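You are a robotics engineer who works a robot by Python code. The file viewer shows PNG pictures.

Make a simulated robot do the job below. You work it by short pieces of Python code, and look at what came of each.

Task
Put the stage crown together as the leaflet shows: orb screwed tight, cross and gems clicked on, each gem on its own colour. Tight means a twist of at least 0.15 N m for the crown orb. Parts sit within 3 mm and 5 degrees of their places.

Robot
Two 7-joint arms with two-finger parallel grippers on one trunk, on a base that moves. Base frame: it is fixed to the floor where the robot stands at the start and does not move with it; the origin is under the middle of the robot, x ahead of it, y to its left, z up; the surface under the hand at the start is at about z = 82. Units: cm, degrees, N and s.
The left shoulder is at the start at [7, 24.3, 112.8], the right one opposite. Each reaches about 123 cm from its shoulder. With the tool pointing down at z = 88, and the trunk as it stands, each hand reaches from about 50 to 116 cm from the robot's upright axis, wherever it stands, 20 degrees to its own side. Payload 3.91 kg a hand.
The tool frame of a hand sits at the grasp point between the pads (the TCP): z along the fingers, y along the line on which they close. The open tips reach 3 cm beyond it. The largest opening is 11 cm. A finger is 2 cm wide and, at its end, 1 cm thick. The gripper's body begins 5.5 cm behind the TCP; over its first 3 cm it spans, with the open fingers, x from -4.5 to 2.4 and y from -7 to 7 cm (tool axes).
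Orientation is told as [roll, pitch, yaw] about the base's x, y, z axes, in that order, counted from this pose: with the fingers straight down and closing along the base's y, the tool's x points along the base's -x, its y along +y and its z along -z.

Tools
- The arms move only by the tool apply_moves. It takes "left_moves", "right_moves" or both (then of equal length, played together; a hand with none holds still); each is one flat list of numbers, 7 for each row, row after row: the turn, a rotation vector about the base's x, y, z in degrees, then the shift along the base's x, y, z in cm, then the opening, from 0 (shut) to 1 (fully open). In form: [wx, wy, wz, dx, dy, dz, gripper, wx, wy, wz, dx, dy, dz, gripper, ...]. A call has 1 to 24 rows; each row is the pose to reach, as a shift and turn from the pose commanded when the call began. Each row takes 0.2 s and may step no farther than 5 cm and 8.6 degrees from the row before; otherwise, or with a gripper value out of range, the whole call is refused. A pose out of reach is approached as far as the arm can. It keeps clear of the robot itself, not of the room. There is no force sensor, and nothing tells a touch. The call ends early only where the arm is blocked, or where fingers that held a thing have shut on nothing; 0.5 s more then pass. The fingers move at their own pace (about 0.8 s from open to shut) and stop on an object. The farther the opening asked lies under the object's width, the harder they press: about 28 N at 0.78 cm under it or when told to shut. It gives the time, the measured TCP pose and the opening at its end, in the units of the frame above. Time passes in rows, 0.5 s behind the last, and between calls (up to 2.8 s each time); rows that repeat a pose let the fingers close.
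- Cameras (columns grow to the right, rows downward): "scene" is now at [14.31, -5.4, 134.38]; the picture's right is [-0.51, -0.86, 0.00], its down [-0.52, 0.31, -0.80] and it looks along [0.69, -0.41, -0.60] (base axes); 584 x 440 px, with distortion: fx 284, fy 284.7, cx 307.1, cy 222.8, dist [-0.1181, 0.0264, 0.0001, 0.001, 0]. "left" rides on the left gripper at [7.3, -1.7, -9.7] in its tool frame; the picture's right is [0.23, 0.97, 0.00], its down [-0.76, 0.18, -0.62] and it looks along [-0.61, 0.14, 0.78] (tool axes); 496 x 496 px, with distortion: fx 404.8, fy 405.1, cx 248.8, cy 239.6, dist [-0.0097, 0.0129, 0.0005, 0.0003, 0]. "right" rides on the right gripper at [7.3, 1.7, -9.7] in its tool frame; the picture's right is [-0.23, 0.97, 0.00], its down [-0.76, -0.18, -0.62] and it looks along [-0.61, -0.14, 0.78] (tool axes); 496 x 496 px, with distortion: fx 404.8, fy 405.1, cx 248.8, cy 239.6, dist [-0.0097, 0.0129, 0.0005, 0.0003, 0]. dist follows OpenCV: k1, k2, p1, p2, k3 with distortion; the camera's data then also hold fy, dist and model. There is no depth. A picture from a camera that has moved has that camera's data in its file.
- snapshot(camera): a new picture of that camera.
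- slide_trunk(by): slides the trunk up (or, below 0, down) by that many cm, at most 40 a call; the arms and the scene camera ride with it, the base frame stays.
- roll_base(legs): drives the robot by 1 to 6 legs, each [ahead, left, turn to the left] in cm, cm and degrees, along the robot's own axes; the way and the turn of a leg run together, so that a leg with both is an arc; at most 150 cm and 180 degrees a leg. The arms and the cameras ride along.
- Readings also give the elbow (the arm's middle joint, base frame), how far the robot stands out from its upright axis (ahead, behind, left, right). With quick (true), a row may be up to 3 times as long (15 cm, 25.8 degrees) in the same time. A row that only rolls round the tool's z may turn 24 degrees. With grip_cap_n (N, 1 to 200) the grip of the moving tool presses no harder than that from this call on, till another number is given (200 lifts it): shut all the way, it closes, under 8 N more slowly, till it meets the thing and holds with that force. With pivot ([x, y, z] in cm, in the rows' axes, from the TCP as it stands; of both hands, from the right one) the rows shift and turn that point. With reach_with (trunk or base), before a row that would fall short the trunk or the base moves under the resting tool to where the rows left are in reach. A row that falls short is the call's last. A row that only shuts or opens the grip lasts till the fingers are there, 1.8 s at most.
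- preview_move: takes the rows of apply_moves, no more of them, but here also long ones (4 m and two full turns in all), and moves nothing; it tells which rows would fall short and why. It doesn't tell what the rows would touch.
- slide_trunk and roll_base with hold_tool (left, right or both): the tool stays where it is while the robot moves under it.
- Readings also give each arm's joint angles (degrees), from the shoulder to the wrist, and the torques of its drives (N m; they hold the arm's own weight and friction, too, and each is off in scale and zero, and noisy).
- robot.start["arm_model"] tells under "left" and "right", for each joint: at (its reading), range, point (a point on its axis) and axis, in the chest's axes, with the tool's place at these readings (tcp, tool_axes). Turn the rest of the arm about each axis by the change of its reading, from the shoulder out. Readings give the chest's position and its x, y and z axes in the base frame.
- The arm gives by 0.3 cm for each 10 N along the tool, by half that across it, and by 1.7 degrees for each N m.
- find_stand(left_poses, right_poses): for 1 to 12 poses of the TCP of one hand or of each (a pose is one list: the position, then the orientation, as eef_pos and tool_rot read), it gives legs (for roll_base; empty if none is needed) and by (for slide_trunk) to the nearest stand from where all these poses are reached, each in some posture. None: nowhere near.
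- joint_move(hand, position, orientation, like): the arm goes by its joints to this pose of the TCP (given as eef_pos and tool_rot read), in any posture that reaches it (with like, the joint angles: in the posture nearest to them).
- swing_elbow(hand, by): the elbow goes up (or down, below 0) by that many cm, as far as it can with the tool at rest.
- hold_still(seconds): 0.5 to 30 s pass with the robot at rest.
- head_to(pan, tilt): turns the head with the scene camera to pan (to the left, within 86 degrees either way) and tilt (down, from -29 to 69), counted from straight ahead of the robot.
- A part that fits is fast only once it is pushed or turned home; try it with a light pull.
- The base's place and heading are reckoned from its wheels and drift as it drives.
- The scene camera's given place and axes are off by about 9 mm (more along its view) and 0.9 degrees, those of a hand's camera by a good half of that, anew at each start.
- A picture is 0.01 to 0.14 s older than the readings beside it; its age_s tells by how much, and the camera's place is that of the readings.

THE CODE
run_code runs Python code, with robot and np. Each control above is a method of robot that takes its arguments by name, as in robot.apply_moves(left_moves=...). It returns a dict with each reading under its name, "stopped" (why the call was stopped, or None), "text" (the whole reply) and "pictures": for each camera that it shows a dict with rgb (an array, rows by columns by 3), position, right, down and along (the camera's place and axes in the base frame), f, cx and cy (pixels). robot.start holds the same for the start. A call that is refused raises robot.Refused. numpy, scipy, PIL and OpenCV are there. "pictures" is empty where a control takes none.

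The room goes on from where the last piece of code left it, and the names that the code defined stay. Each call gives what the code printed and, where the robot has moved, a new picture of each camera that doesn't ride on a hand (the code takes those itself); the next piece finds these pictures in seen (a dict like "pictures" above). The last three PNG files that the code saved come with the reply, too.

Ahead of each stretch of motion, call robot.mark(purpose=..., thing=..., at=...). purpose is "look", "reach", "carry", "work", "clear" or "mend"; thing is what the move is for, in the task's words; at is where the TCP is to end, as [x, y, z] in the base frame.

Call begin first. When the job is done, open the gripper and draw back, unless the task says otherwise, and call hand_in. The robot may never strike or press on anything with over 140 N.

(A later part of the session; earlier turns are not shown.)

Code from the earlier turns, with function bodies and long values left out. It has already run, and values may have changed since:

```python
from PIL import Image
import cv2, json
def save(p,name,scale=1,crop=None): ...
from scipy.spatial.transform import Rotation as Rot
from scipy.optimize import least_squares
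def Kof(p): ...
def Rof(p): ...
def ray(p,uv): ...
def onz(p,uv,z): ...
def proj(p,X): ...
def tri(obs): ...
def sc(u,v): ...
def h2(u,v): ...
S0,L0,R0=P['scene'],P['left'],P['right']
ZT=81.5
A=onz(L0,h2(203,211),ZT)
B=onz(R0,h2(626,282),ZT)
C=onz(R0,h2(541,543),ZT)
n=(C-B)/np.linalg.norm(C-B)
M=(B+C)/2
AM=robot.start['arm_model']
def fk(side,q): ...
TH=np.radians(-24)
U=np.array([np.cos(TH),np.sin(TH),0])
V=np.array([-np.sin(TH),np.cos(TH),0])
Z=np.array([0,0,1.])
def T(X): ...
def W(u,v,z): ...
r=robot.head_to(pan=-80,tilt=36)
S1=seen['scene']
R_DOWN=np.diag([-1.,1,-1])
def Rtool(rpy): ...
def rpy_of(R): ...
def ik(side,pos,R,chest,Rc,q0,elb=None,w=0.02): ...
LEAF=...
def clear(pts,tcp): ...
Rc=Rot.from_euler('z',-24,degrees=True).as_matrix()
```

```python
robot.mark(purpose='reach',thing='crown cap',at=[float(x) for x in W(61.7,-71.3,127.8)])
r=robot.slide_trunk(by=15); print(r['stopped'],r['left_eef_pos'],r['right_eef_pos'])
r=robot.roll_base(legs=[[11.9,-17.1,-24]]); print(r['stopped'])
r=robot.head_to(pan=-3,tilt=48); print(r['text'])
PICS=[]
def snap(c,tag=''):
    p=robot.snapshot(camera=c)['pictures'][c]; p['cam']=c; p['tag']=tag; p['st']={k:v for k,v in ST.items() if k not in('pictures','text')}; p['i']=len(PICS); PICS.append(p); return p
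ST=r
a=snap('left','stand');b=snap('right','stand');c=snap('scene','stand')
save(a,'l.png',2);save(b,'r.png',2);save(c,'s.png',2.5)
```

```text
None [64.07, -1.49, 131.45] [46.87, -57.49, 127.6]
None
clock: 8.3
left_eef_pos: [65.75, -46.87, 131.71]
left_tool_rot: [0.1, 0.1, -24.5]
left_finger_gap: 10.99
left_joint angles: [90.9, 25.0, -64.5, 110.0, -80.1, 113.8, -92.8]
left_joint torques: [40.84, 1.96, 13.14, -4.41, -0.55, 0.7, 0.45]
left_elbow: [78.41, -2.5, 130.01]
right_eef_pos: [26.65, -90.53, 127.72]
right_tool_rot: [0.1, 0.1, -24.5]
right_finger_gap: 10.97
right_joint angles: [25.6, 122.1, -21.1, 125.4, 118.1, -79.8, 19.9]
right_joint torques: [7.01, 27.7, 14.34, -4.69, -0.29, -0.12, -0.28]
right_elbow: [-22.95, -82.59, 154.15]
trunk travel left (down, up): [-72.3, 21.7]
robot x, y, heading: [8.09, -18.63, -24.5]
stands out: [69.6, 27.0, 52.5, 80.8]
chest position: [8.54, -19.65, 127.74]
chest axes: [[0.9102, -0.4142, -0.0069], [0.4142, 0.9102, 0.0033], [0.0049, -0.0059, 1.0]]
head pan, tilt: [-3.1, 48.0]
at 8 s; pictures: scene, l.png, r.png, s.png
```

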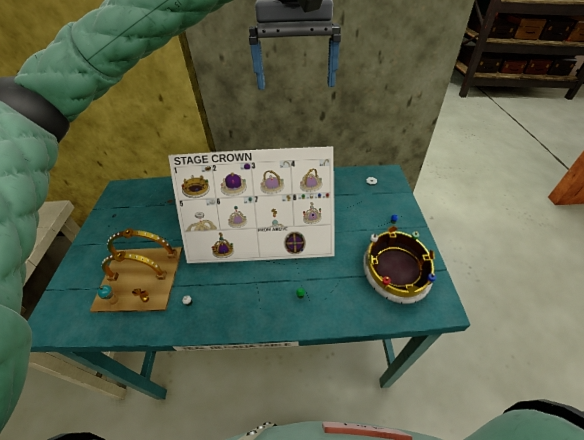

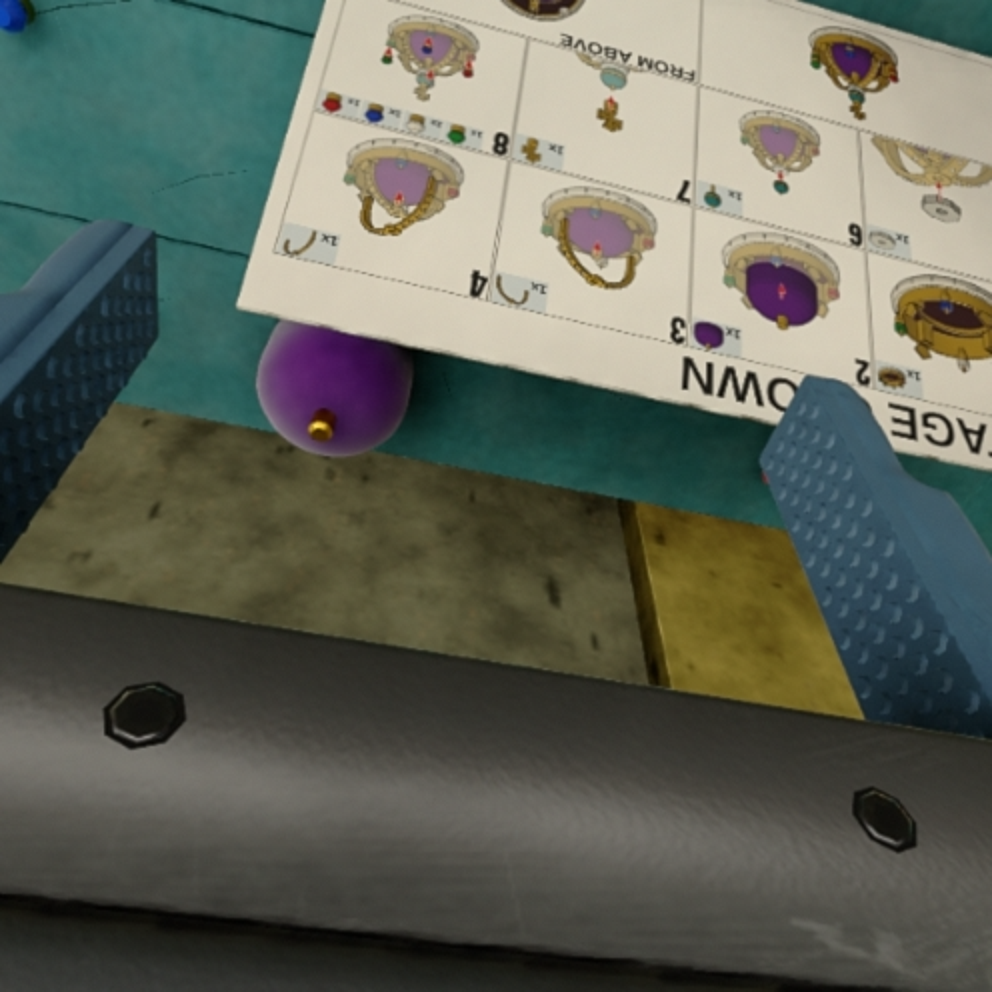

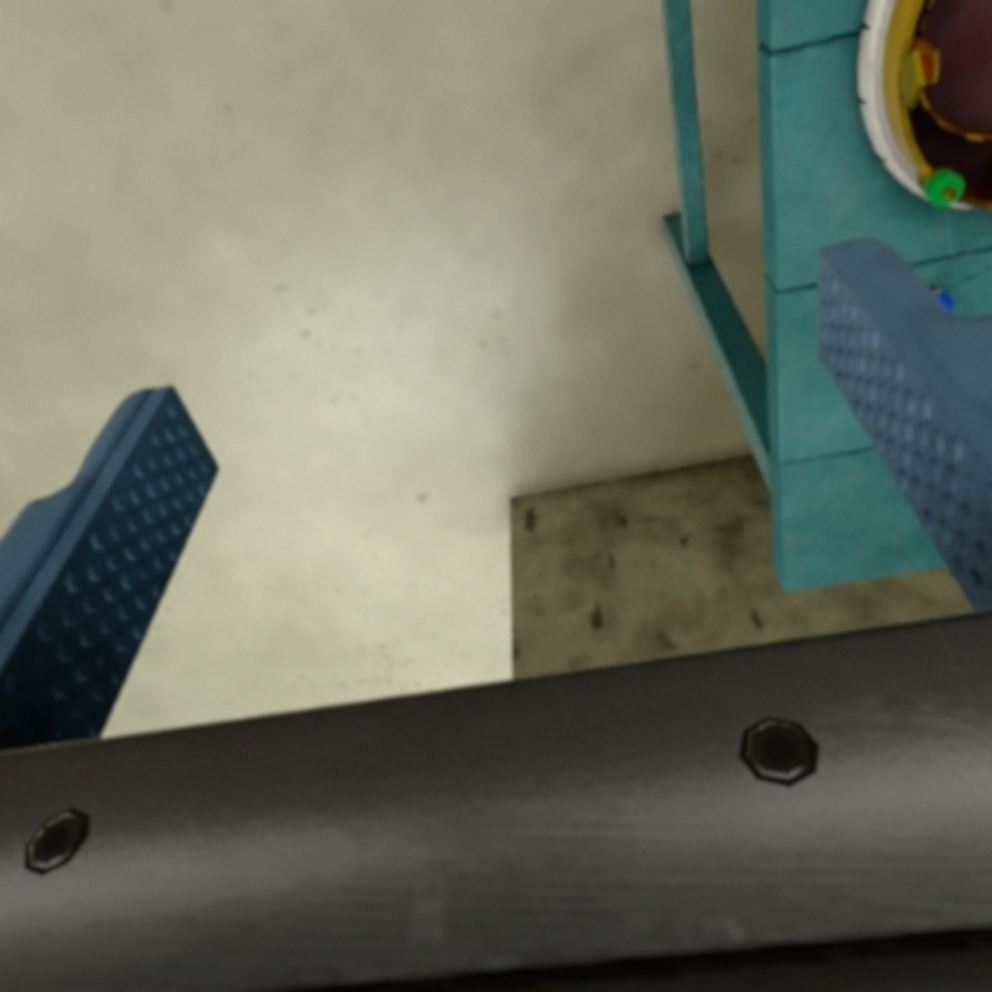

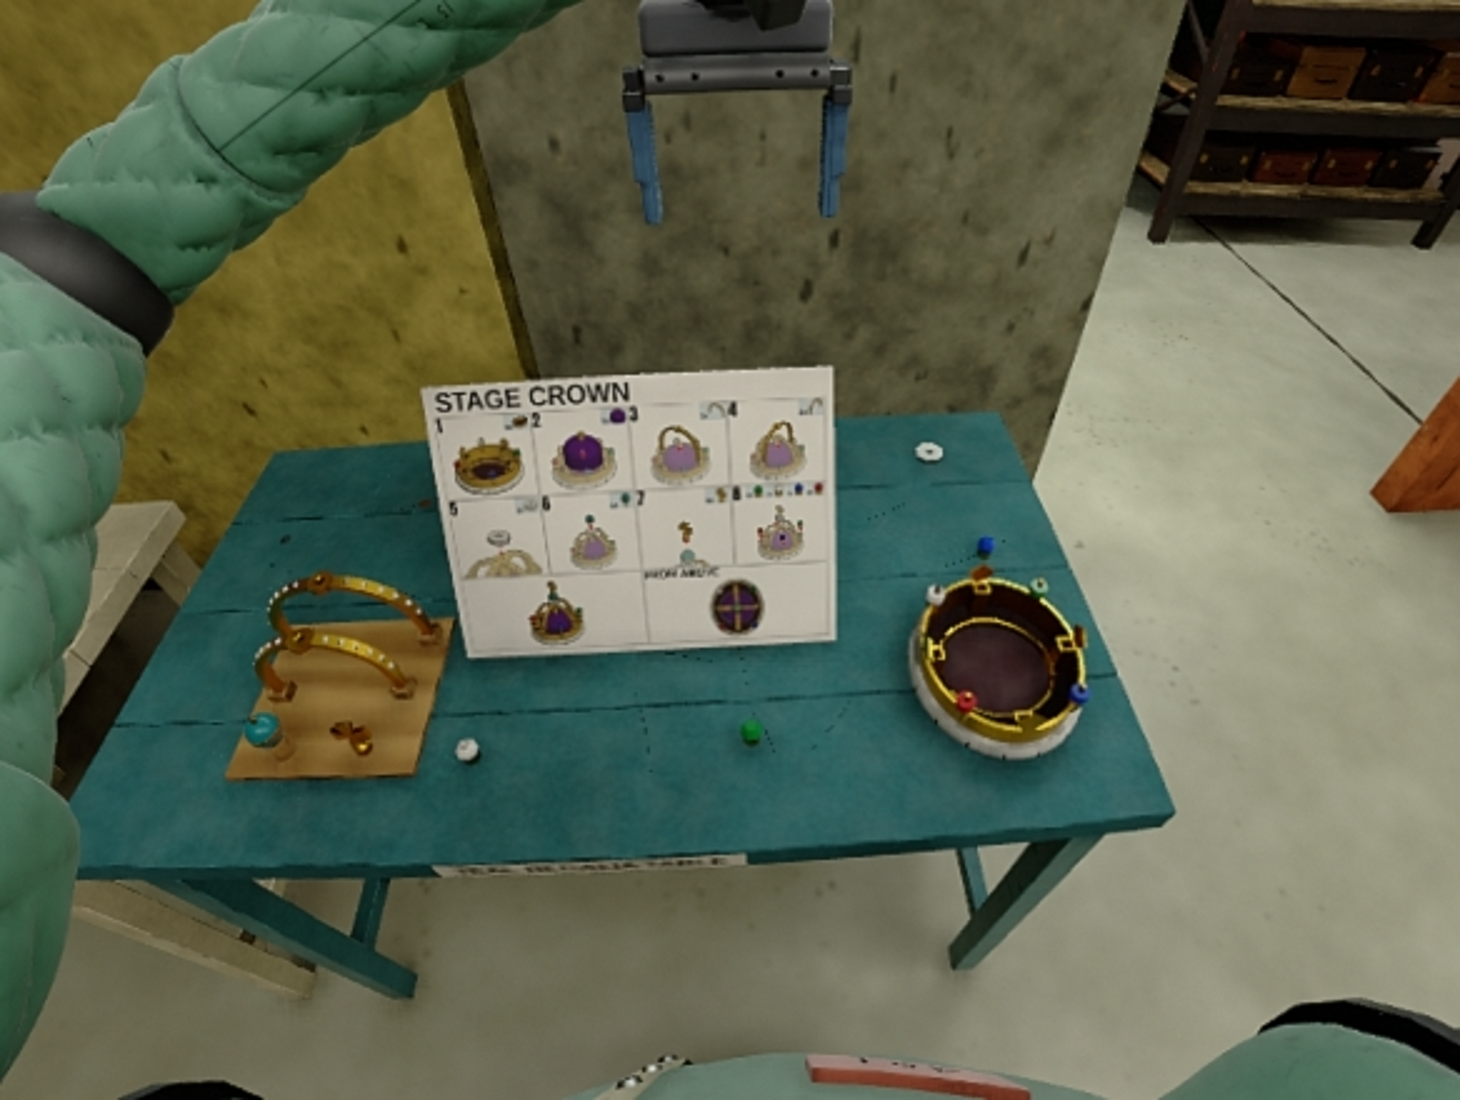

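```python
L1,R1,S2=a,b,c
Image.fromarray(L1['rgb']).crop((110,0,496,240)).rotate(180).resize((1544,960),Image.LANCZOS).save('l.png')
save(L1,'l2.png',8,(115,140,225,240))
Image.fromarray(L1['rgb']).crop((270,0,496,135)).rotate(180).resize((1582,945),Image.LANCZOS).save('l3.png')
for z in (88,90,92,94): print(z,T(onz(L1,h2(320,431),z)))
print(T(onz(L1,h2(765,477),83.5)))
print('blue',[T(x) if i==0 else x for i,x in enumerate(tri([(L1,h2(10,16)),(R1,h2(943,302)),(S2,(985/2.5-.5,545/2.5-.5))]))])
for p in (L0,L1,R0,R1):
    print(p['position'],Rot.from_matrix(Rof(p)).as_euler('xyz',degrees=True))
r=robot.snapshot(camera='left'); print(r.keys()); print(r['pictures']['left']['position'], np.abs(r['pictures']['left']['rgb'].astype(float)-L1['rgb']).mean())
```

```text
88 [111.32 -23.39  88.  ]
90 [109.83 -23.18  90.  ]
92 [108.35 -22.96  92.  ]
94 [106.86 -22.75  94.  ]
[111.03  15.99  83.5 ]
blue [array([ 86.85, -45.16,  83.87]), [0.15, 0.16, 0.26]]
[ 56.89  -3.25 126.1 ] [141.43  -0.02 103.17]
[ 58.47 -45.44 141.1 ] [141.46  -0.16  78.62]
[ 39.42 -55.82 122.57] [141.5   -0.03  76.78]
[ 20.7  -86.06 137.56] [141.56  -0.15  52.42]
dict_keys(['stopped', 'text', 'taken', 'pictures'])
[ 58.47 -45.44 141.1 ] 7.810118041103018
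at 8 s; pictures: l.png, l2.png, l3.png
```

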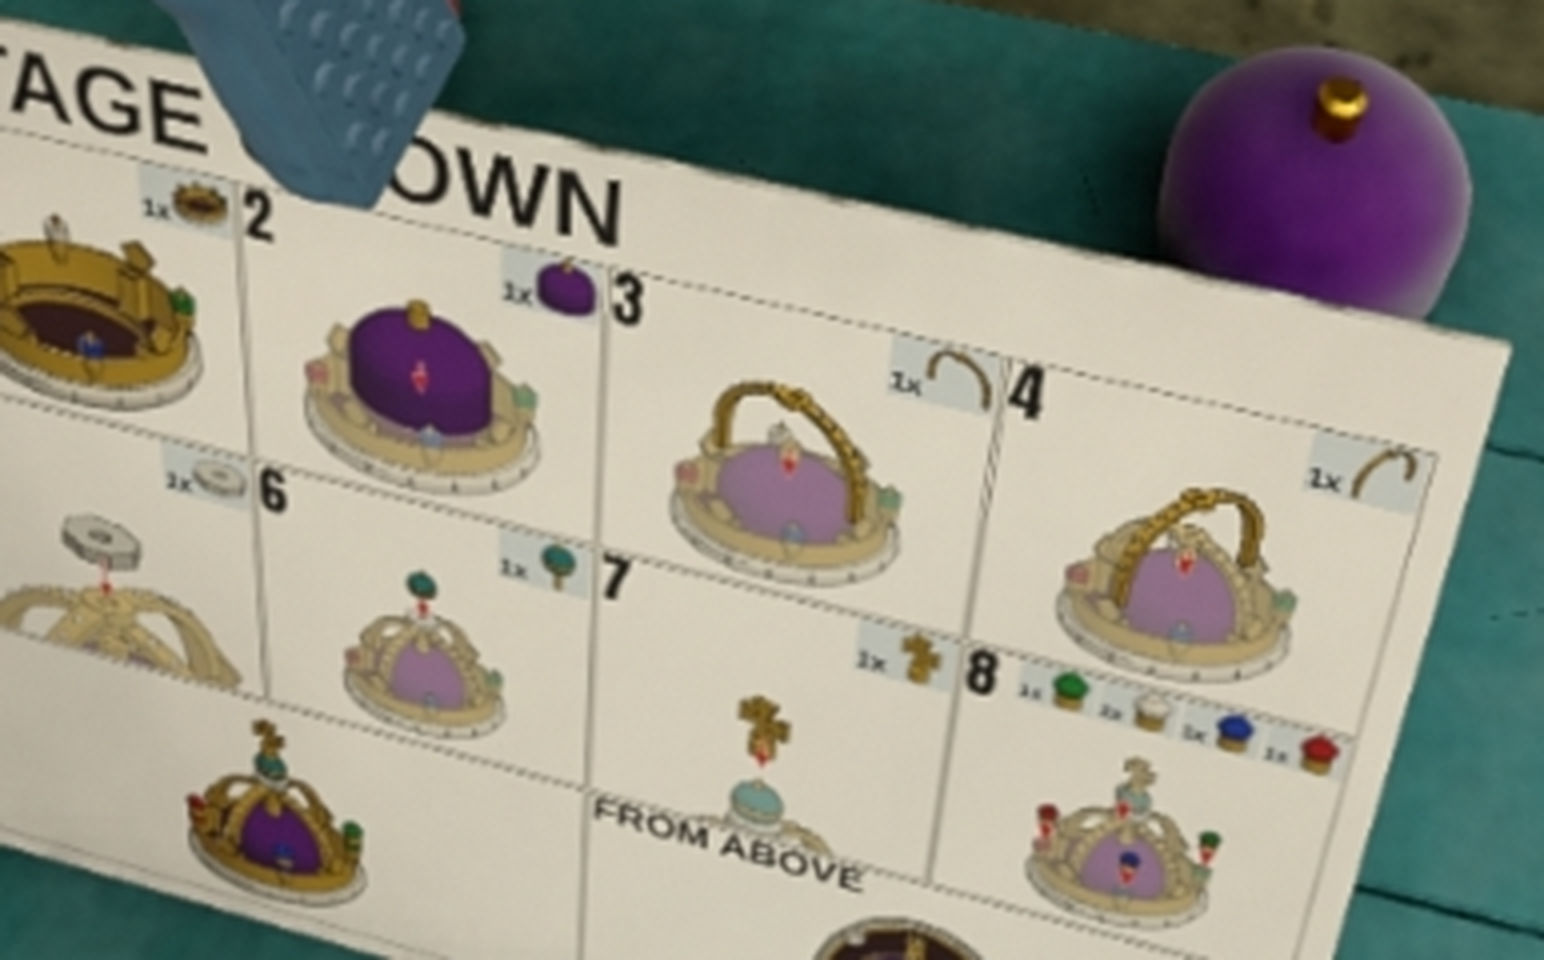

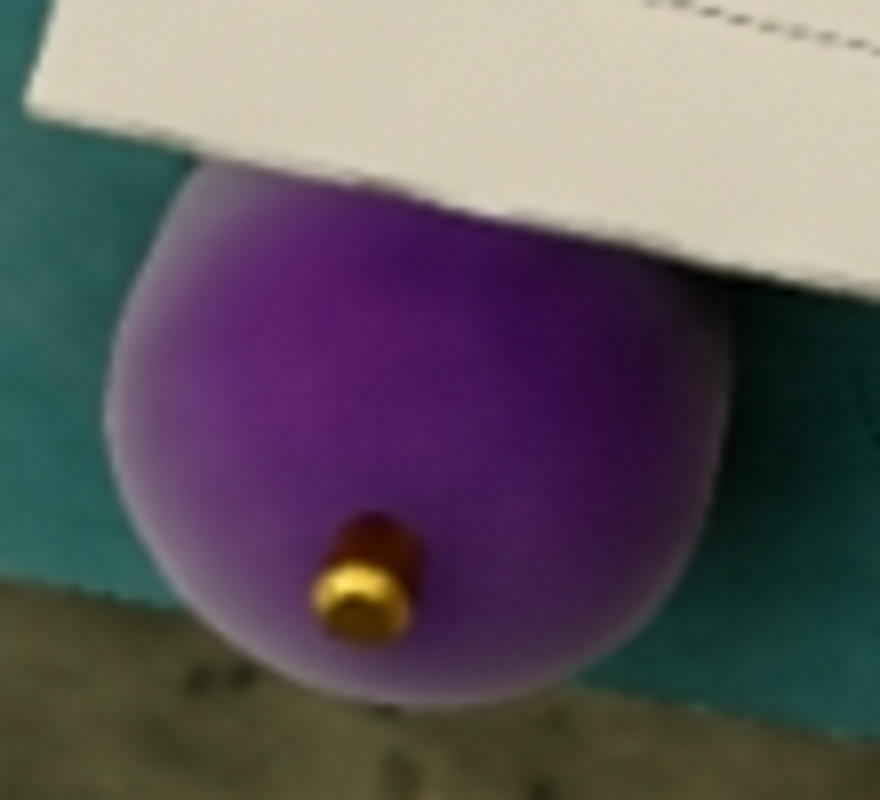

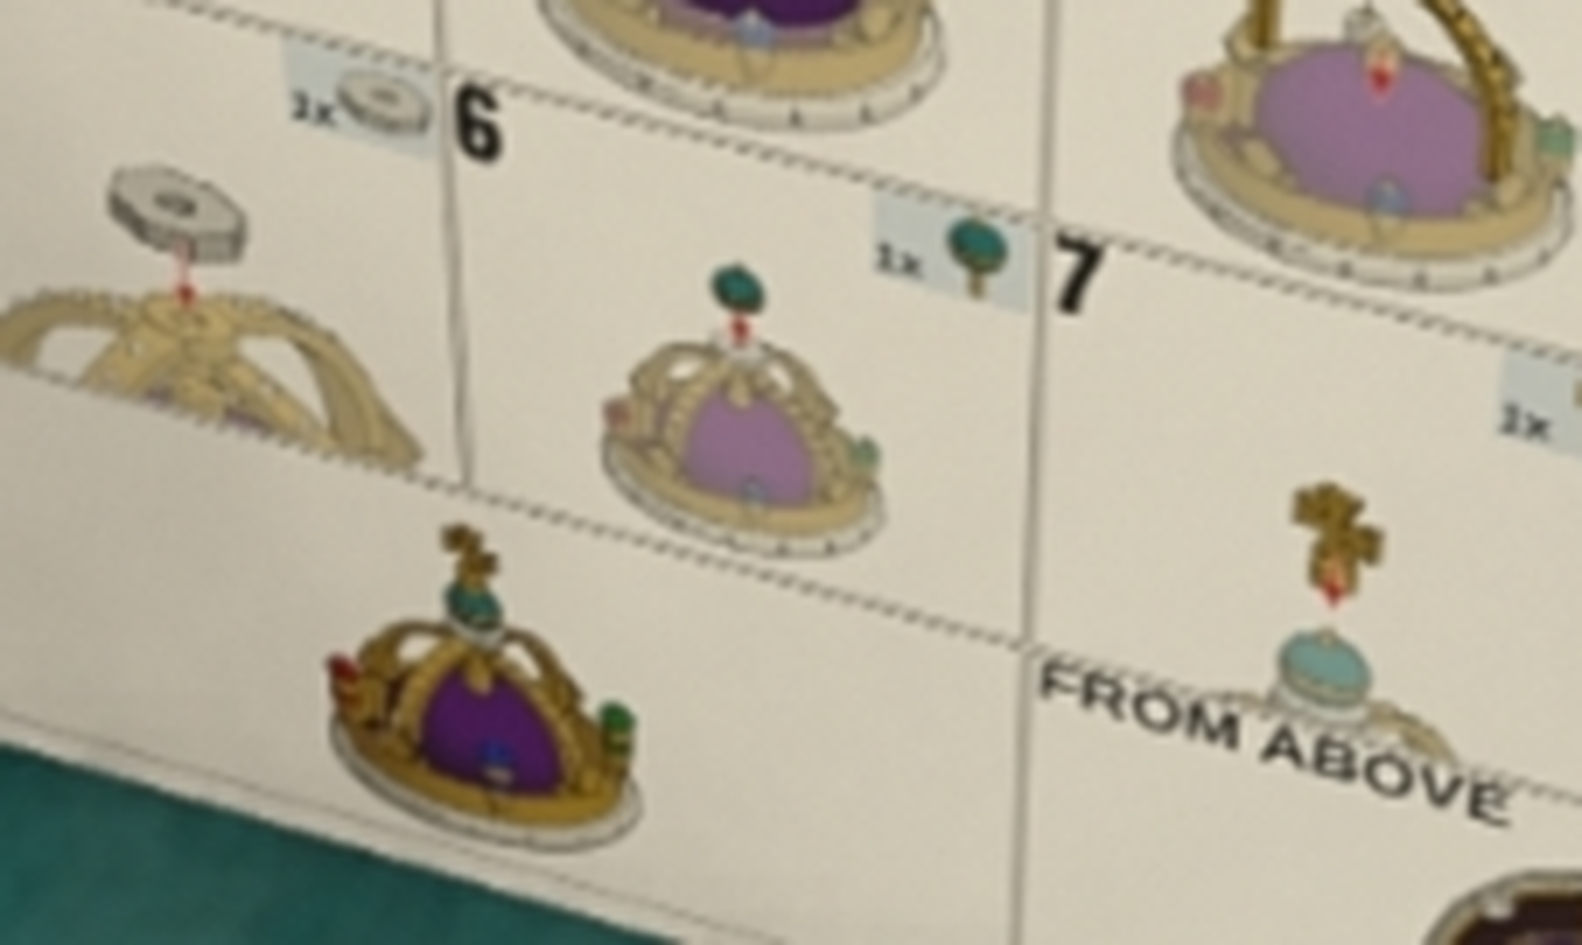

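```python
RW=np.array([U,V,Z]).T   # table frame -> base frame
def mount(side):
    s=1 if side=='left' else -1; az=np.radians(13.19); t=np.radians(38.53)
    al=np.array([-np.sin(t)*np.cos(az),s*np.sin(t)*np.sin(az),np.cos(t)]); ri=np.array([s*np.sin(az),np.cos(az),0]); dn=np.cross(al,ri)
    return np.array([ri,dn,al]).T,np.array([7.3,-s*1.7,-9.7])
def toolpose(p):
    Rm,tm=mount(p['cam']); R=RW.T@Rof(p)@Rm.T
    return RW.T@np.array(p['position'])-R@tm,R
for p,c_ in ((L0,'left'),(R0,'right'),(S0,'scene'),(S1,'scene')): p['cam']=c_
for p in (L0,L1,R0,R1):
    x,R=toolpose(p); print(RW@x,rpy_of(RW@R))
ring=np.array([(345,20),(322,130),(325,230),(365,340),(440,420),(540,475),(640,493),(740,475),(820,420),(865,340),(879,240),(850,110),(790,10)])/4-0.5
for z in (82.5,83.5):
    X=np.array([T(onz(R0,q,z)) for q in ring])[:,:2]; print(cv2.fitEllipse(X.astype(np.float32)))
for q in [(221,198),(562,622),(912,335)]: print(T(onz(R0,np.array(q)/4-.5,86.5)))
def chest(): return np.array(ST['chest position']),np.array(ST['chest axes']).T
q0=np.array(ST['right_joint angles'])
tgt=W(61,-47,116)
q,e,pts=ik('right',tgt,Rtool([0,0,-24]),*chest(),np.array([92,65,-95,130,80,-95,70.]),elb=138)
print(q,e,T(pts[3]))
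for t in np.linspace(0,1,6):
    p_,R_,pts=fk('right',q0+(q-q0)*t); print(T(chest()[1]@p_+chest()[0]),rpy_of(chest()[1]@R_))
qR=q
```

```text
[ 64.2   -1.55 116.41] [ 0.03 -0.04 -0.02]
[ 65.82 -46.9  131.4 ] [  0.16   0.03 -24.57]
[ 46.72 -57.52 112.87] [ 0.03  0.02 -0.03]
[ 26.65 -90.59 127.85] [  0.16   0.05 -24.39]
((70.40067291259766, -42.09299087524414), (12.84703540802002, 13.005648612976074), 15.096257209777832)
((70.10906982421875, -41.91498947143555), (12.526420593261719, 12.681072235107422), 15.096061706542969)
[ 70.06 -49.18  86.5 ]
[ 78.51 -42.    86.5 ]
[ 70.14 -34.66  86.5 ]
[ 132.05   74.79 -124.43  142.    101.84  -86.17   63.1 ] 0.23225173984838055 [ 35.54 -89.9  137.72]
[ 60.46 -71.5  128.28] [  0.02  -0.22 -24.5 ]
[ 57.97 -70.83 121.45] [  9.73  -0.36 -31.77]
[ 59.09 -64.87 116.28] [ 16.41   1.28 -32.1 ]
[ 61.02 -56.81 114.3 ] [ 17.35   2.4  -28.34]
[ 61.77 -50.02 114.62] [ 11.58   2.27 -24.51]
[ 61.17 -47.04 116.03] [  0.1    0.44 -24.  ]
at 8 s; pictures: none, as the robot has not moved
```

```python
def RT(yaw,pitch=0,roll=0): return Rtool([roll,pitch,yaw])   # table frame
def fl(x): return [float(v) for v in np.ravel(x)]
CMD={'left':toolpose(L1)}
tp,tR=np.array([68,-44,112.]),RT(0,12)
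q,e,pts=ik('right',RW@tp,RW@tR,*chest(),np.array([92,65,-95,130,80,-95,70.]),elb=140)
print(q,e,T(pts[3]))
for t in np.linspace(0,1,6):
    p_,R_,pts=fk('right',q0+(q-q0)*t); print(T(chest()[1]@p_+chest()[0]),rpy_of(chest()[1]@R_))
robot.mark(purpose='reach',thing='crown cap',at=fl(W(109,-23,93)))
ST=robot.joint_move(hand='right',position=fl(RW@tp),orientation=fl(rpy_of(RW@tR)),like=fl(q))
print(ST['text']); CMD['right']=(tp,tR)
R2=snap('right','band'); x,R=toolpose(R2); print(x,rpy_of(R))
L2=snap('left','cap'); x,R=toolpose(L2); print(x,rpy_of(R))
save(R2,'r.png',2)
```

```text
[ 120.68   63.45 -121.72  130.38  108.36  -84.47   60.39] 4.032777160020295e-05 [ 45.66 -85.57 139.9 ]
[ 60.46 -71.5  128.28] [  0.02  -0.22 -24.5 ]
[ 59.67 -70.92 120.14] [ 12.4    1.19 -31.84]
[ 62.38 -64.36 113.89] [ 20.5    5.29 -31.4 ]
[ 65.61 -55.19 111.13] [ 21.64   9.16 -26.67]
[ 67.41 -47.35 110.87] [ 14.59  11.8  -22.77]
[ 68. -44. 112.] [ -0.  12. -24.]
clock: 15.5
left_eef_pos: [65.76, -46.84, 131.71]
left_tool_rot: [0.1, 0.1, -24.5]
left_finger_gap: 10.99
left_joint angles: [91.1, 24.9, -64.4, 110.2, -79.9, 113.9, -92.4]
left_joint torques: [40.82, 2.44, 14.64, -4.48, -0.55, 0.69, 0.3]
left_elbow: [78.72, -2.8, 130.15]
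right_eef_pos: [44.29, -67.77, 112.05]
right_tool_rot: [0.2, 12.4, -24.1]
right_finger_gap: 10.97
right_joint angles: [84.2, 66.8, -78.8, 131.6, 103.1, -100.8, 65.9]
right_joint torques: [28.69, -1.27, 13.57, 4.11, -0.08, -0.29, -0.34]
right_elbow: [6.69, -98.12, 126.02]
trunk travel left (down, up): [-72.3, 21.7]
robot x, y, heading: [8.09, -18.63, -24.5]
stands out: [69.8, 27.0, 52.5, 81.2]
chest position: [9.03, -19.76, 127.62]
chest axes: [[0.9102, -0.4141, -0.009], [0.4142, 0.9102, 0.0025], [0.0072, -0.006, 1.0]]
head pan, tilt: [-3.1, 48.0]
[ 68.03 -44.01 112.07] [ 0.23 12.42 -0.03]
[ 79.21 -16.04 131.4 ] [ 0.15  0.03 -0.57]
at 16 s; pictures: scene, r.png
```

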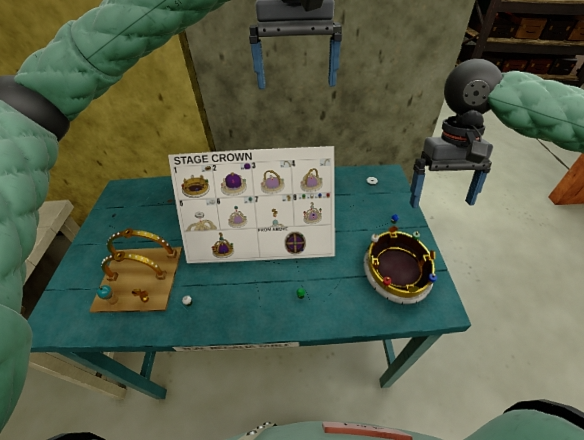

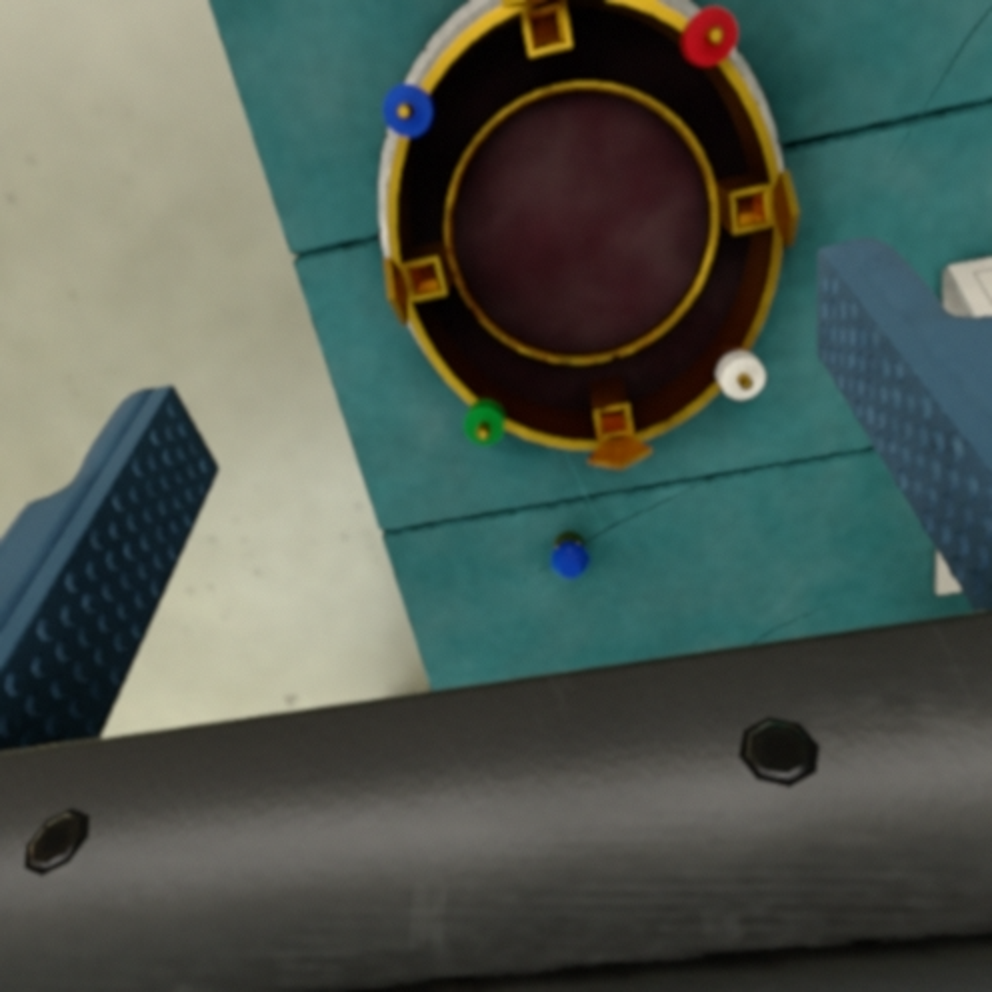

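```python
DEL={'left':np.zeros(6),'right':np.zeros(6),'scene':np.zeros(6)}
def campose(p,d=None):
    d=DEL[p['cam']] if d is None else d
    R=RW.T@Rof(p); t=RW.T@np.array(p['position'],float)
    return t+R@d[:3],R@Rot.from_rotvec(np.radians(d[3:])).as_matrix()
def pix(p,Xc):
    x=Xc[:,0]/Xc[:,2];y=Xc[:,1]/Xc[:,2];k1,k2,p1,p2,k3=p['dist'];r2=x*x+y*y;f=1+k1*r2+k2*r2*r2
    return np.stack([p['f']*(x*f+2*p1*x*y+p2*(r2+2*x*x))+p['cx'],p['fy']*(y*f+p1*(r2+2*y*y)+2*p2*x*y)+p['cy']],-1)
def proj(p,X,d=None):
    t,R=campose(p,d); return pix(p,(np.atleast_2d(np.array(X,float))-t)@R)
def ray(p,uv):
    n=cv2.undistortPointsIter(np.array([[uv]],float),Kof(p),np.array(p['dist'],float),None,None,(cv2.TERM_CRITERIA_COUNT,50,0))[0,0]
    t,R=campose(p); d=R@np.array([n[0],n[1],1.]); return t,d/np.linalg.norm(d)
def t2w(p,X): x,R=toolpose(p); return np.array(X,float)@R.T+x
def w2t(p,X): x,R=toolpose(p); return (np.array(X,float)-x)@R
def snap(c,tag='',n=3):
    ps=[robot.snapshot(camera=c)['pictures'][c] for _ in range(n)]
    p=ps[-1]; p['rgb']=np.mean([q['rgb'].astype(float) for q in ps],0).round().astype(np.uint8)
    p['cam']=c; p['tag']=tag; p['st']={k:v for k,v in ST.items() if k not in('pictures','text')}; p['i']=len(PICS); PICS.append(p); return p
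def view(p,box,s,pts=None,lines=None,gamma=1.0,grid=10):
    x0,y0,x1,y1=[int(round(v)) for v in box]
    im=np.array(Image.fromarray(p['rgb']).crop((x0,y0,x1,y1)).resize((int((x1-x0)*s),int((y1-y0)*s)),Image.BICUBIC))
    if gamma!=1: im=(255*(im/255.)**gamma).astype(np.uint8)
    f=lambda q:(np.atleast_2d(q)-[x0,y0]+0.5)*s-0.5
    if grid:
        for x in range((x0//grid+1)*grid,x1,grid):
            a=int(f([x,y0])[0,0]); cv2.line(im,(a,0),(a,6),(255,255,255),1); cv2.putText(im,str(x),(a-12,18),0,0.38,(255,255,255),1)
        for y in range((y0//grid+1)*grid,y1,grid):
            a=int(f([x0,y])[0,1]); cv2.line(im,(0,a),(6,a),(255,255,255),1); cv2.putText(im,str(y),(8,a+4),0,0.38,(255,255,255),1)
    cols=[(255,0,0),(0,255,0),(0,255,255),(255,0,255),(255,255,255)]
    if lines is not None:
        for i,l in enumerate(lines):
            col=cols[0]
            if isinstance(l,tuple): l,col=l[0],cols[l[1]]
            cv2.polylines(im,[np.round(np.clip(f(l),-1e4,1e4)*16).astype(np.int32)],False,col,1,cv2.LINE_AA,4)
    if pts is not None:
        for q in f(pts): cv2.drawMarker(im,(int(round(q[0])),int(round(q[1]))),(255,0,255),cv2.MARKER_CROSS,9,1)
    return im
def around(p,uv,h,s,**k): return view(p,(round(uv[0])-h,round(uv[1])-h,round(uv[0])+h,round(uv[1])+h),s,**k)
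def out(ims,name,cols=None):
    if not isinstance(ims,list): ims=[ims]
    cols=cols or len(ims); H=max(i.shape[0] for i in ims);Wd=max(i.shape[1] for i in ims); rows=-(-len(ims)//cols)
    c=np.zeros((H*rows,Wd*cols,3),np.uint8)
    for k,i in enumerate(ims): c[k//cols*H:k//cols*H+i.shape[0],k%cols*Wd:k%cols*Wd+i.shape[1]]=i
    Image.fromarray(c).save(name)
def fingerlines(p,g=None):
    g=p['st'][p['cam']+'_finger_gap'] if g is None else g
    return [proj(p,t2w(p,[[1,s*g/2,-3],[1,s*g/2,3],[-1,s*g/2,3],[-1,s*g/2,-3]])) for s in(-1,1)]
out([view(L2,(0,90,130,310),5,lines=fingerlines(L2),gamma=.7),view(L2,(366,160,496,380),5,lines=fingerlines(L2),gamma=.7)],'l.png')
out([view(R2,(0,170,130,390),5,lines=fingerlines(R2),gamma=.7),view(R2,(366,100,496,320),5,lines=fingerlines(R2),gamma=.7)],'r.png')
S3=snap('scene')
out([view(S3,(240,0,345,95),7,lines=[proj(S3,t2w(L2,[[1,s*5.5,-3],[1,s*5.5,3],[-1,s*5.5,3],[-1,s*5.5,-3]])) for s in(-1,1)],gamma=.7),view(S3,(400,55,520,215),7,lines=[proj(S3,t2w(R2,[[1,s*5.5,-3],[1,s*5.5,3],[-1,s*5.5,3],[-1,s*5.5,-3]])) for s in(-1,1)],gamma=.7)],'s.png')
```

```text
at 16 s; pictures: l.png, r.png, s.png
```

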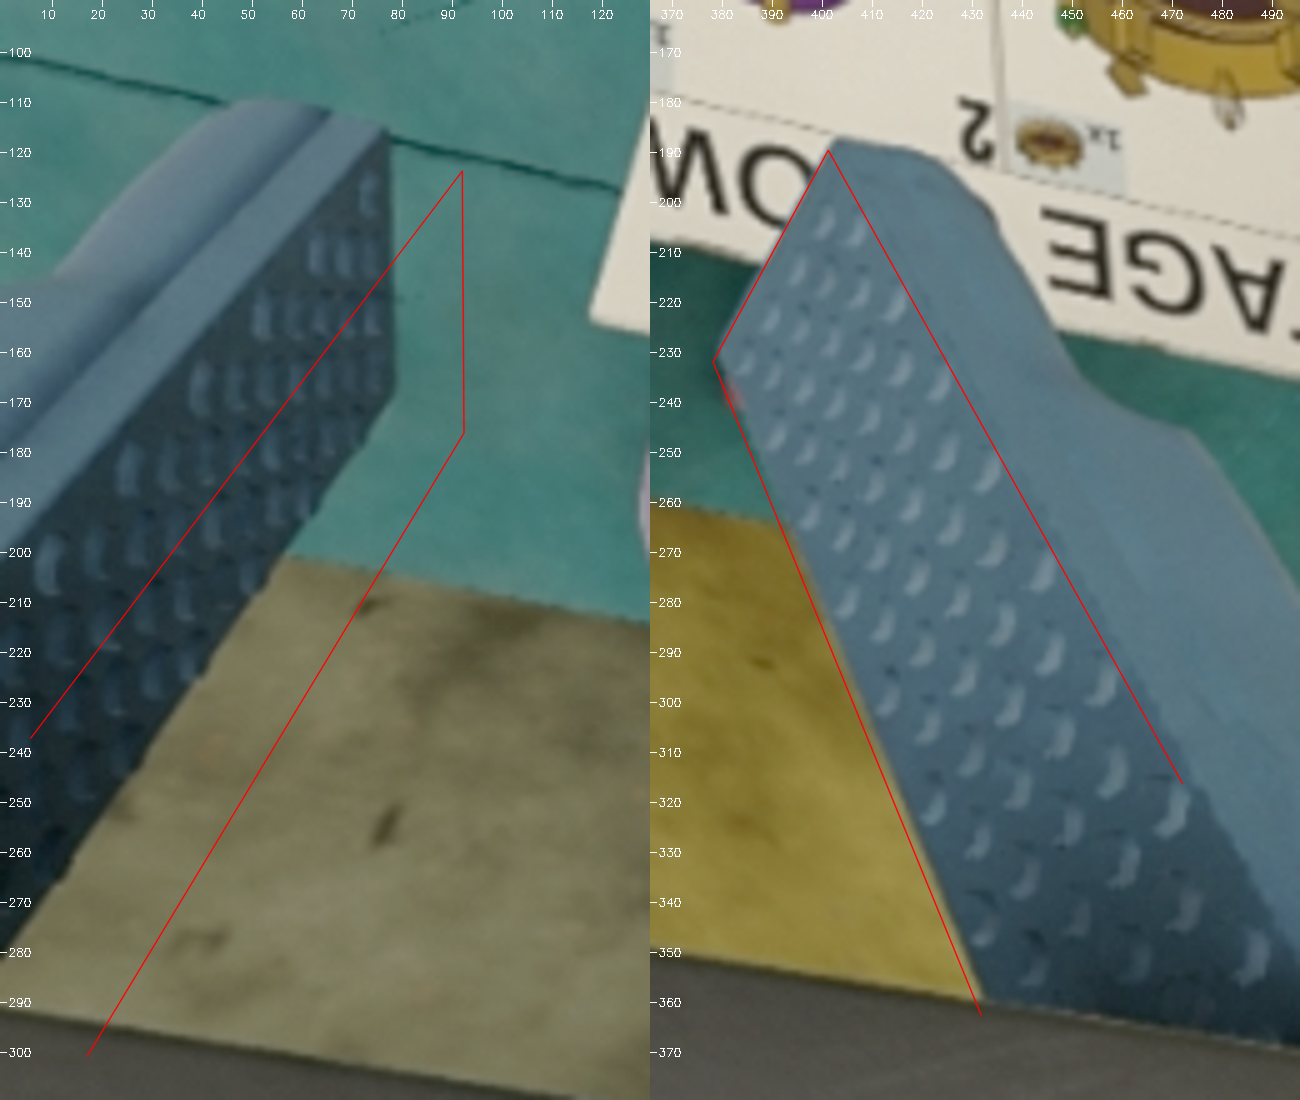

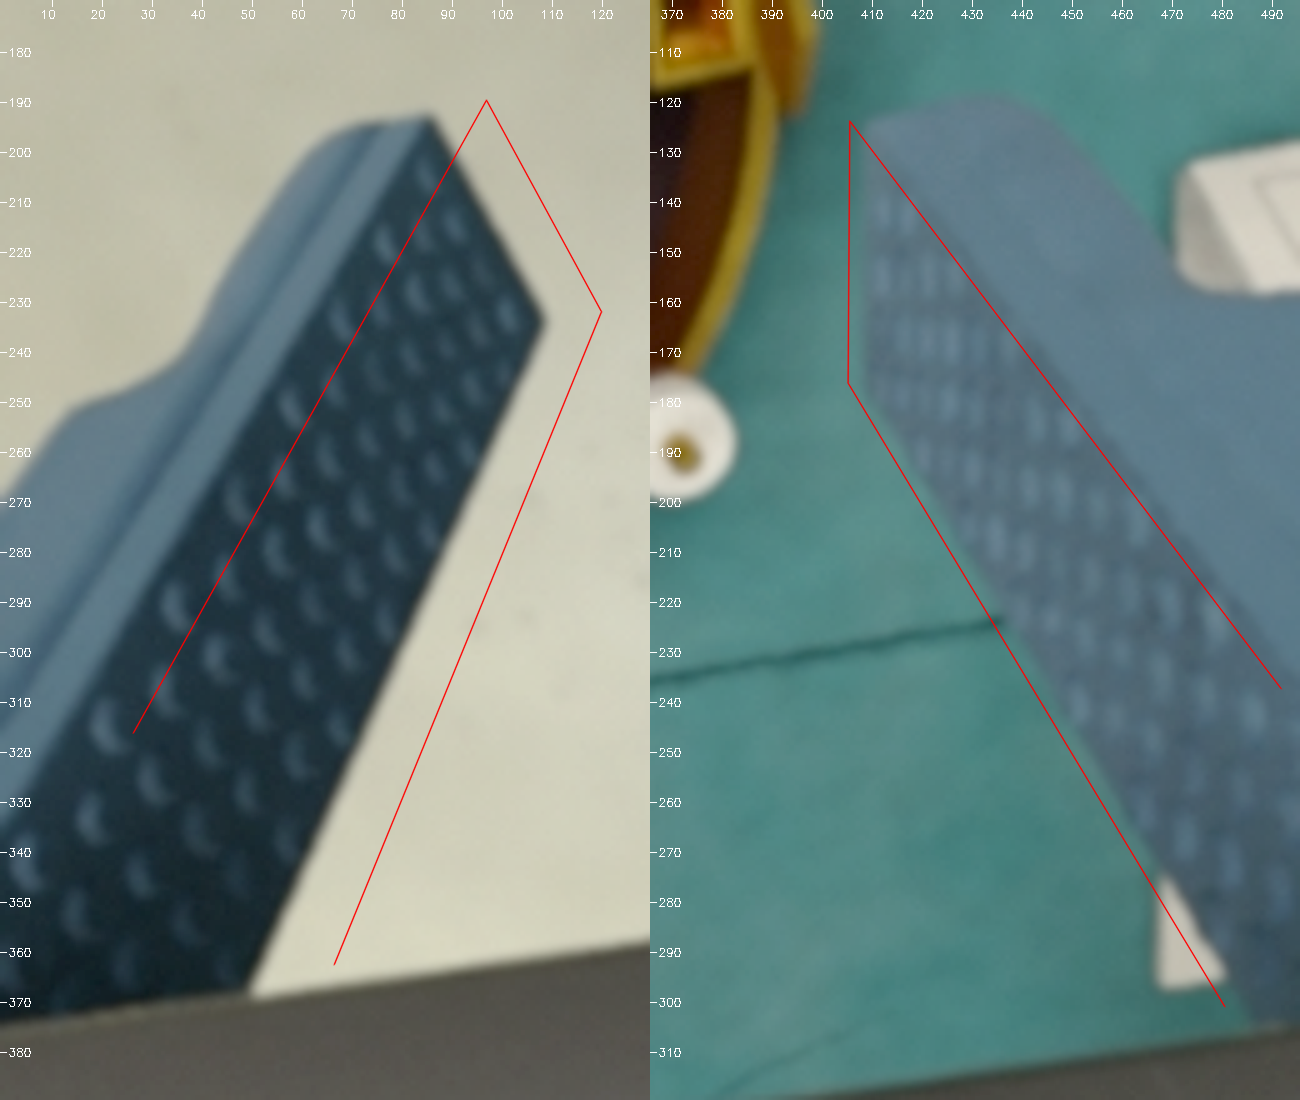

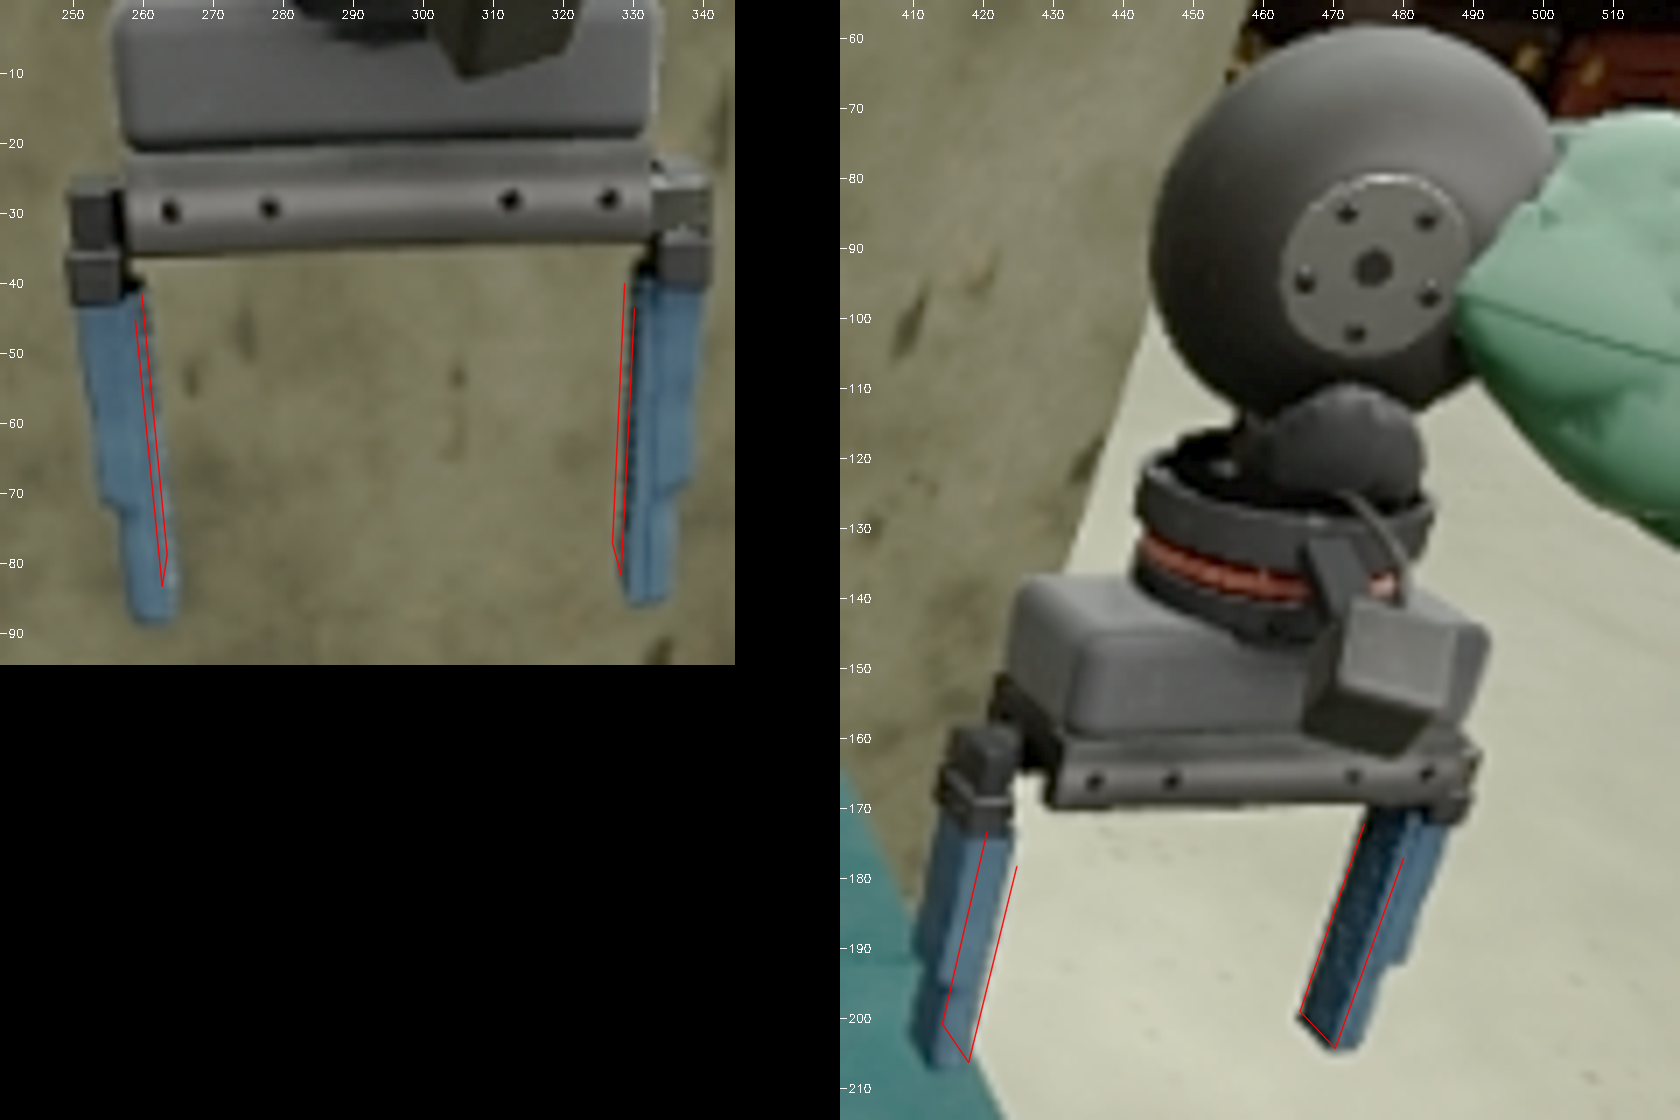

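```python
from scipy.interpolate import CubicSpline, PchipInterpolator
from scipy.spatial.transform import Slerp
GR={'left':11.0,'right':11.0}
def ease(t,a=0.25,b=0.3):
    s=np.linspace(0,1,401); v=np.minimum(1,np.minimum(s/a if a else 1+0*s,(1-s)/b if b else 1+0*s)); c=np.cumsum(v); c=(c-c[0])/(c[-1]-c[0]); return np.interp(t,s,c)
def path(side,wps,n,blend=0.45,a=0.25,b=0.3,start=None):
    """wps: list of (pos,R or None,gap cm or None), table frame; corners are rounded"""
    p0,R0_,g0=start or (*CMD[side],GR[side])
    Ps=[p0];Rs=[R0_];Gs=[g0]
    for p,R,g in wps: Ps.append(np.array(p,float));Rs.append(Rs[-1] if R is None else R);Gs.append(Gs[-1] if g is None else g)
    K=np.array([[*p,i,g] for i,(p,g) in enumerate(zip(Ps,Gs))]); pts=[K[0]]
    for i in range(1,len(K)-1):
        l0,l1=np.linalg.norm(K[i,:3]-K[i-1,:3])+1e-6,np.linalg.norm(K[i+1,:3]-K[i,:3])+1e-6; r=blend*min(l0,l1)
        A_=K[i]+(K[i-1]-K[i])*r/l0;B_=K[i]+(K[i+1]-K[i])*r/l1
        pts+=[(1-t)**2*A_+2*t*(1-t)*K[i]+t*t*B_ for t in np.linspace(0,1,15)]
    pts=np.array(pts+[K[-1]]); sl=Slerp(np.arange(len(K)),Rot.from_matrix(Rs)); rr=sl(np.clip(pts[:,3],0,len(K)-1))
    ds=np.hypot(np.linalg.norm(np.diff(pts[:,:3],axis=0),axis=1),0.5*np.degrees((rr[1:]*rr[:-1].inv()).magnitude()))+1e-6
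    s=np.r_[0,np.cumsum(ds)]; ss=ease(np.arange(1,n+1)/n,a,b)*s[-1]
    Q=np.stack([np.interp(ss,s,pts[:,k]) for k in range(5)],1)
    return [(q[:3],sl(np.clip(q[3],0,len(K)-1)).as_matrix(),q[4]) for q in Q]
def rows(side,tr):
    p0,R0_=CMD[side]
    return fl([[*(RW@Rot.from_matrix(R@R0_.T).as_rotvec(degrees=True)),*(RW@(p-p0)),np.clip(g/11,0,1)] for p,R,g in tr])
def armpts(side):
    _,_,pts=fk(side,ST[side+'_joint angles']); c,Rc=chest(); return pts@Rc.T+c
def status(sides=('left','right')):
    print('t',ST['clock'],'stopped',ST['stopped'],'trunk',ST['trunk travel left (down, up)'])
    for s in sides:
        print(s,'cmd',CMD[s][0],rpy_of(CMD[s][1]),'read',T(ST[s+'_eef_pos']),rpy_of(RW.T@Rtool(ST[s+'_tool_rot'])),'gap',ST[s+'_finger_gap'])
        print('   q',ST[s+'_joint angles'],'tau',ST[s+'_joint torques'],'elbow',T(ST[s+'_elbow']).round(0),'clr',clear(armpts(s),np.array(ST[s+'_eef_pos'])).round(0))
LOG=[]
def go(left=None,right=None,preview=False,quiet=False,**kw):
    global ST
    trs={s:t for s,t in (('left',left),('right',right)) if t}
    args={s+'_moves':rows(s,t) for s,t in trs.items()}
    if preview: print(robot.preview_move(**args)['text']); return
    ST=robot.apply_moves(**args,**kw)
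    for s,t in trs.items(): CMD[s]=(t[-1][0],t[-1][1]); GR[s]=t[-1][2]
    LOG.append(({k:v for k,v in ST.items() if k!='pictures'},dict(CMD)))
    if not quiet: status(list(trs))
    if ST['stopped']: print(ST['text']); raise RuntimeError('stopped')
def look(c,tag=''):
    p=snap(c,tag)
    if c!='scene': x,R=toolpose(p); print('pic',p['i'],c,x,rpy_of(R),'off cmd',x-CMD[c][0],Rot.from_matrix(R@CMD[c][1].T).as_rotvec(degrees=True))
    return p
tl=path('left',[((74,12,122),RT(60),None),((72.6,24.3,108.3),RT(90),None)],22)
tr=path('right',[((103,-43,110),RT(0,2),None),((108,-23,105),RT(0),8)],22)
go(tl,tr,preview=True)
```

```text
every row is in reach
at 16 s; pictures: scene
```

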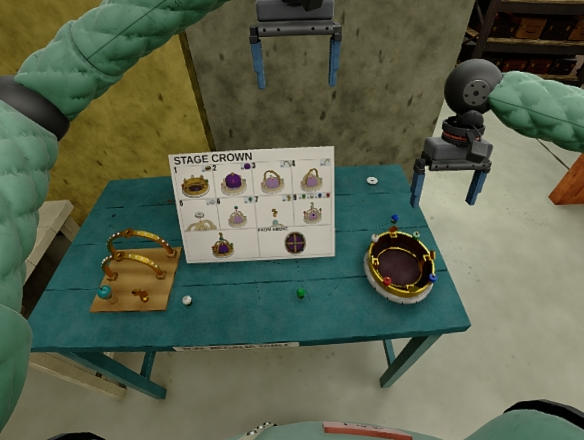

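```python
robot.mark(purpose='reach',thing='crown cap',at=fl(W(109,-23,93)))
go(tl,tr)
L3=look('left','board');R3=look('right','cap');S4=snap('scene')
save(L3,'l.png',2);save(R3,'r.png',2)
```

```text
t 21.3 stopped None trunk [-72.2, 21.8]
left cmd [ 72.6  24.3 108.3] [ 0.  0. 90.] read [ 72.39  24.25 108.64] [ 0.2  0.1 89.8] gap 10.99
   q [90.0, 76.9, -89.4, 129.9, -89.9, 90.3, -36.6] tau [19.86, 3.38, 13.98, -3.8, -0.44, 0.53, 0.36] elbow [ 38.  62. 128.] clr [54. 44. 19.  9.]
right cmd [108. -23. 105.] [0. 0. 0.] read [108.07 -23.   105.1 ] [-0.2  0.  -0.1] gap 7.98
   q [83.6, 25.7, -82.6, 76.3, 82.7, -92.7, 49.7] tau [55.86, -3.98, 15.8, 4.5, -0.35, -0.02, -0.25] elbow [ 72. -59. 123.] clr [30. 19. 15. 14.]
pic 6 left [ 72.36  24.27 108.45] [ 0.15  0.13 89.83] off cmd [-0.24 -0.03  0.15] [-0.13  0.15 -0.17]
pic 7 right [107.96 -23.06 105.05] [-0.18 -0.18 -0.05] off cmd [-0.04 -0.06  0.05] [-0.18 -0.18 -0.05]
at 21 s; pictures: scene, l.png, r.png
```

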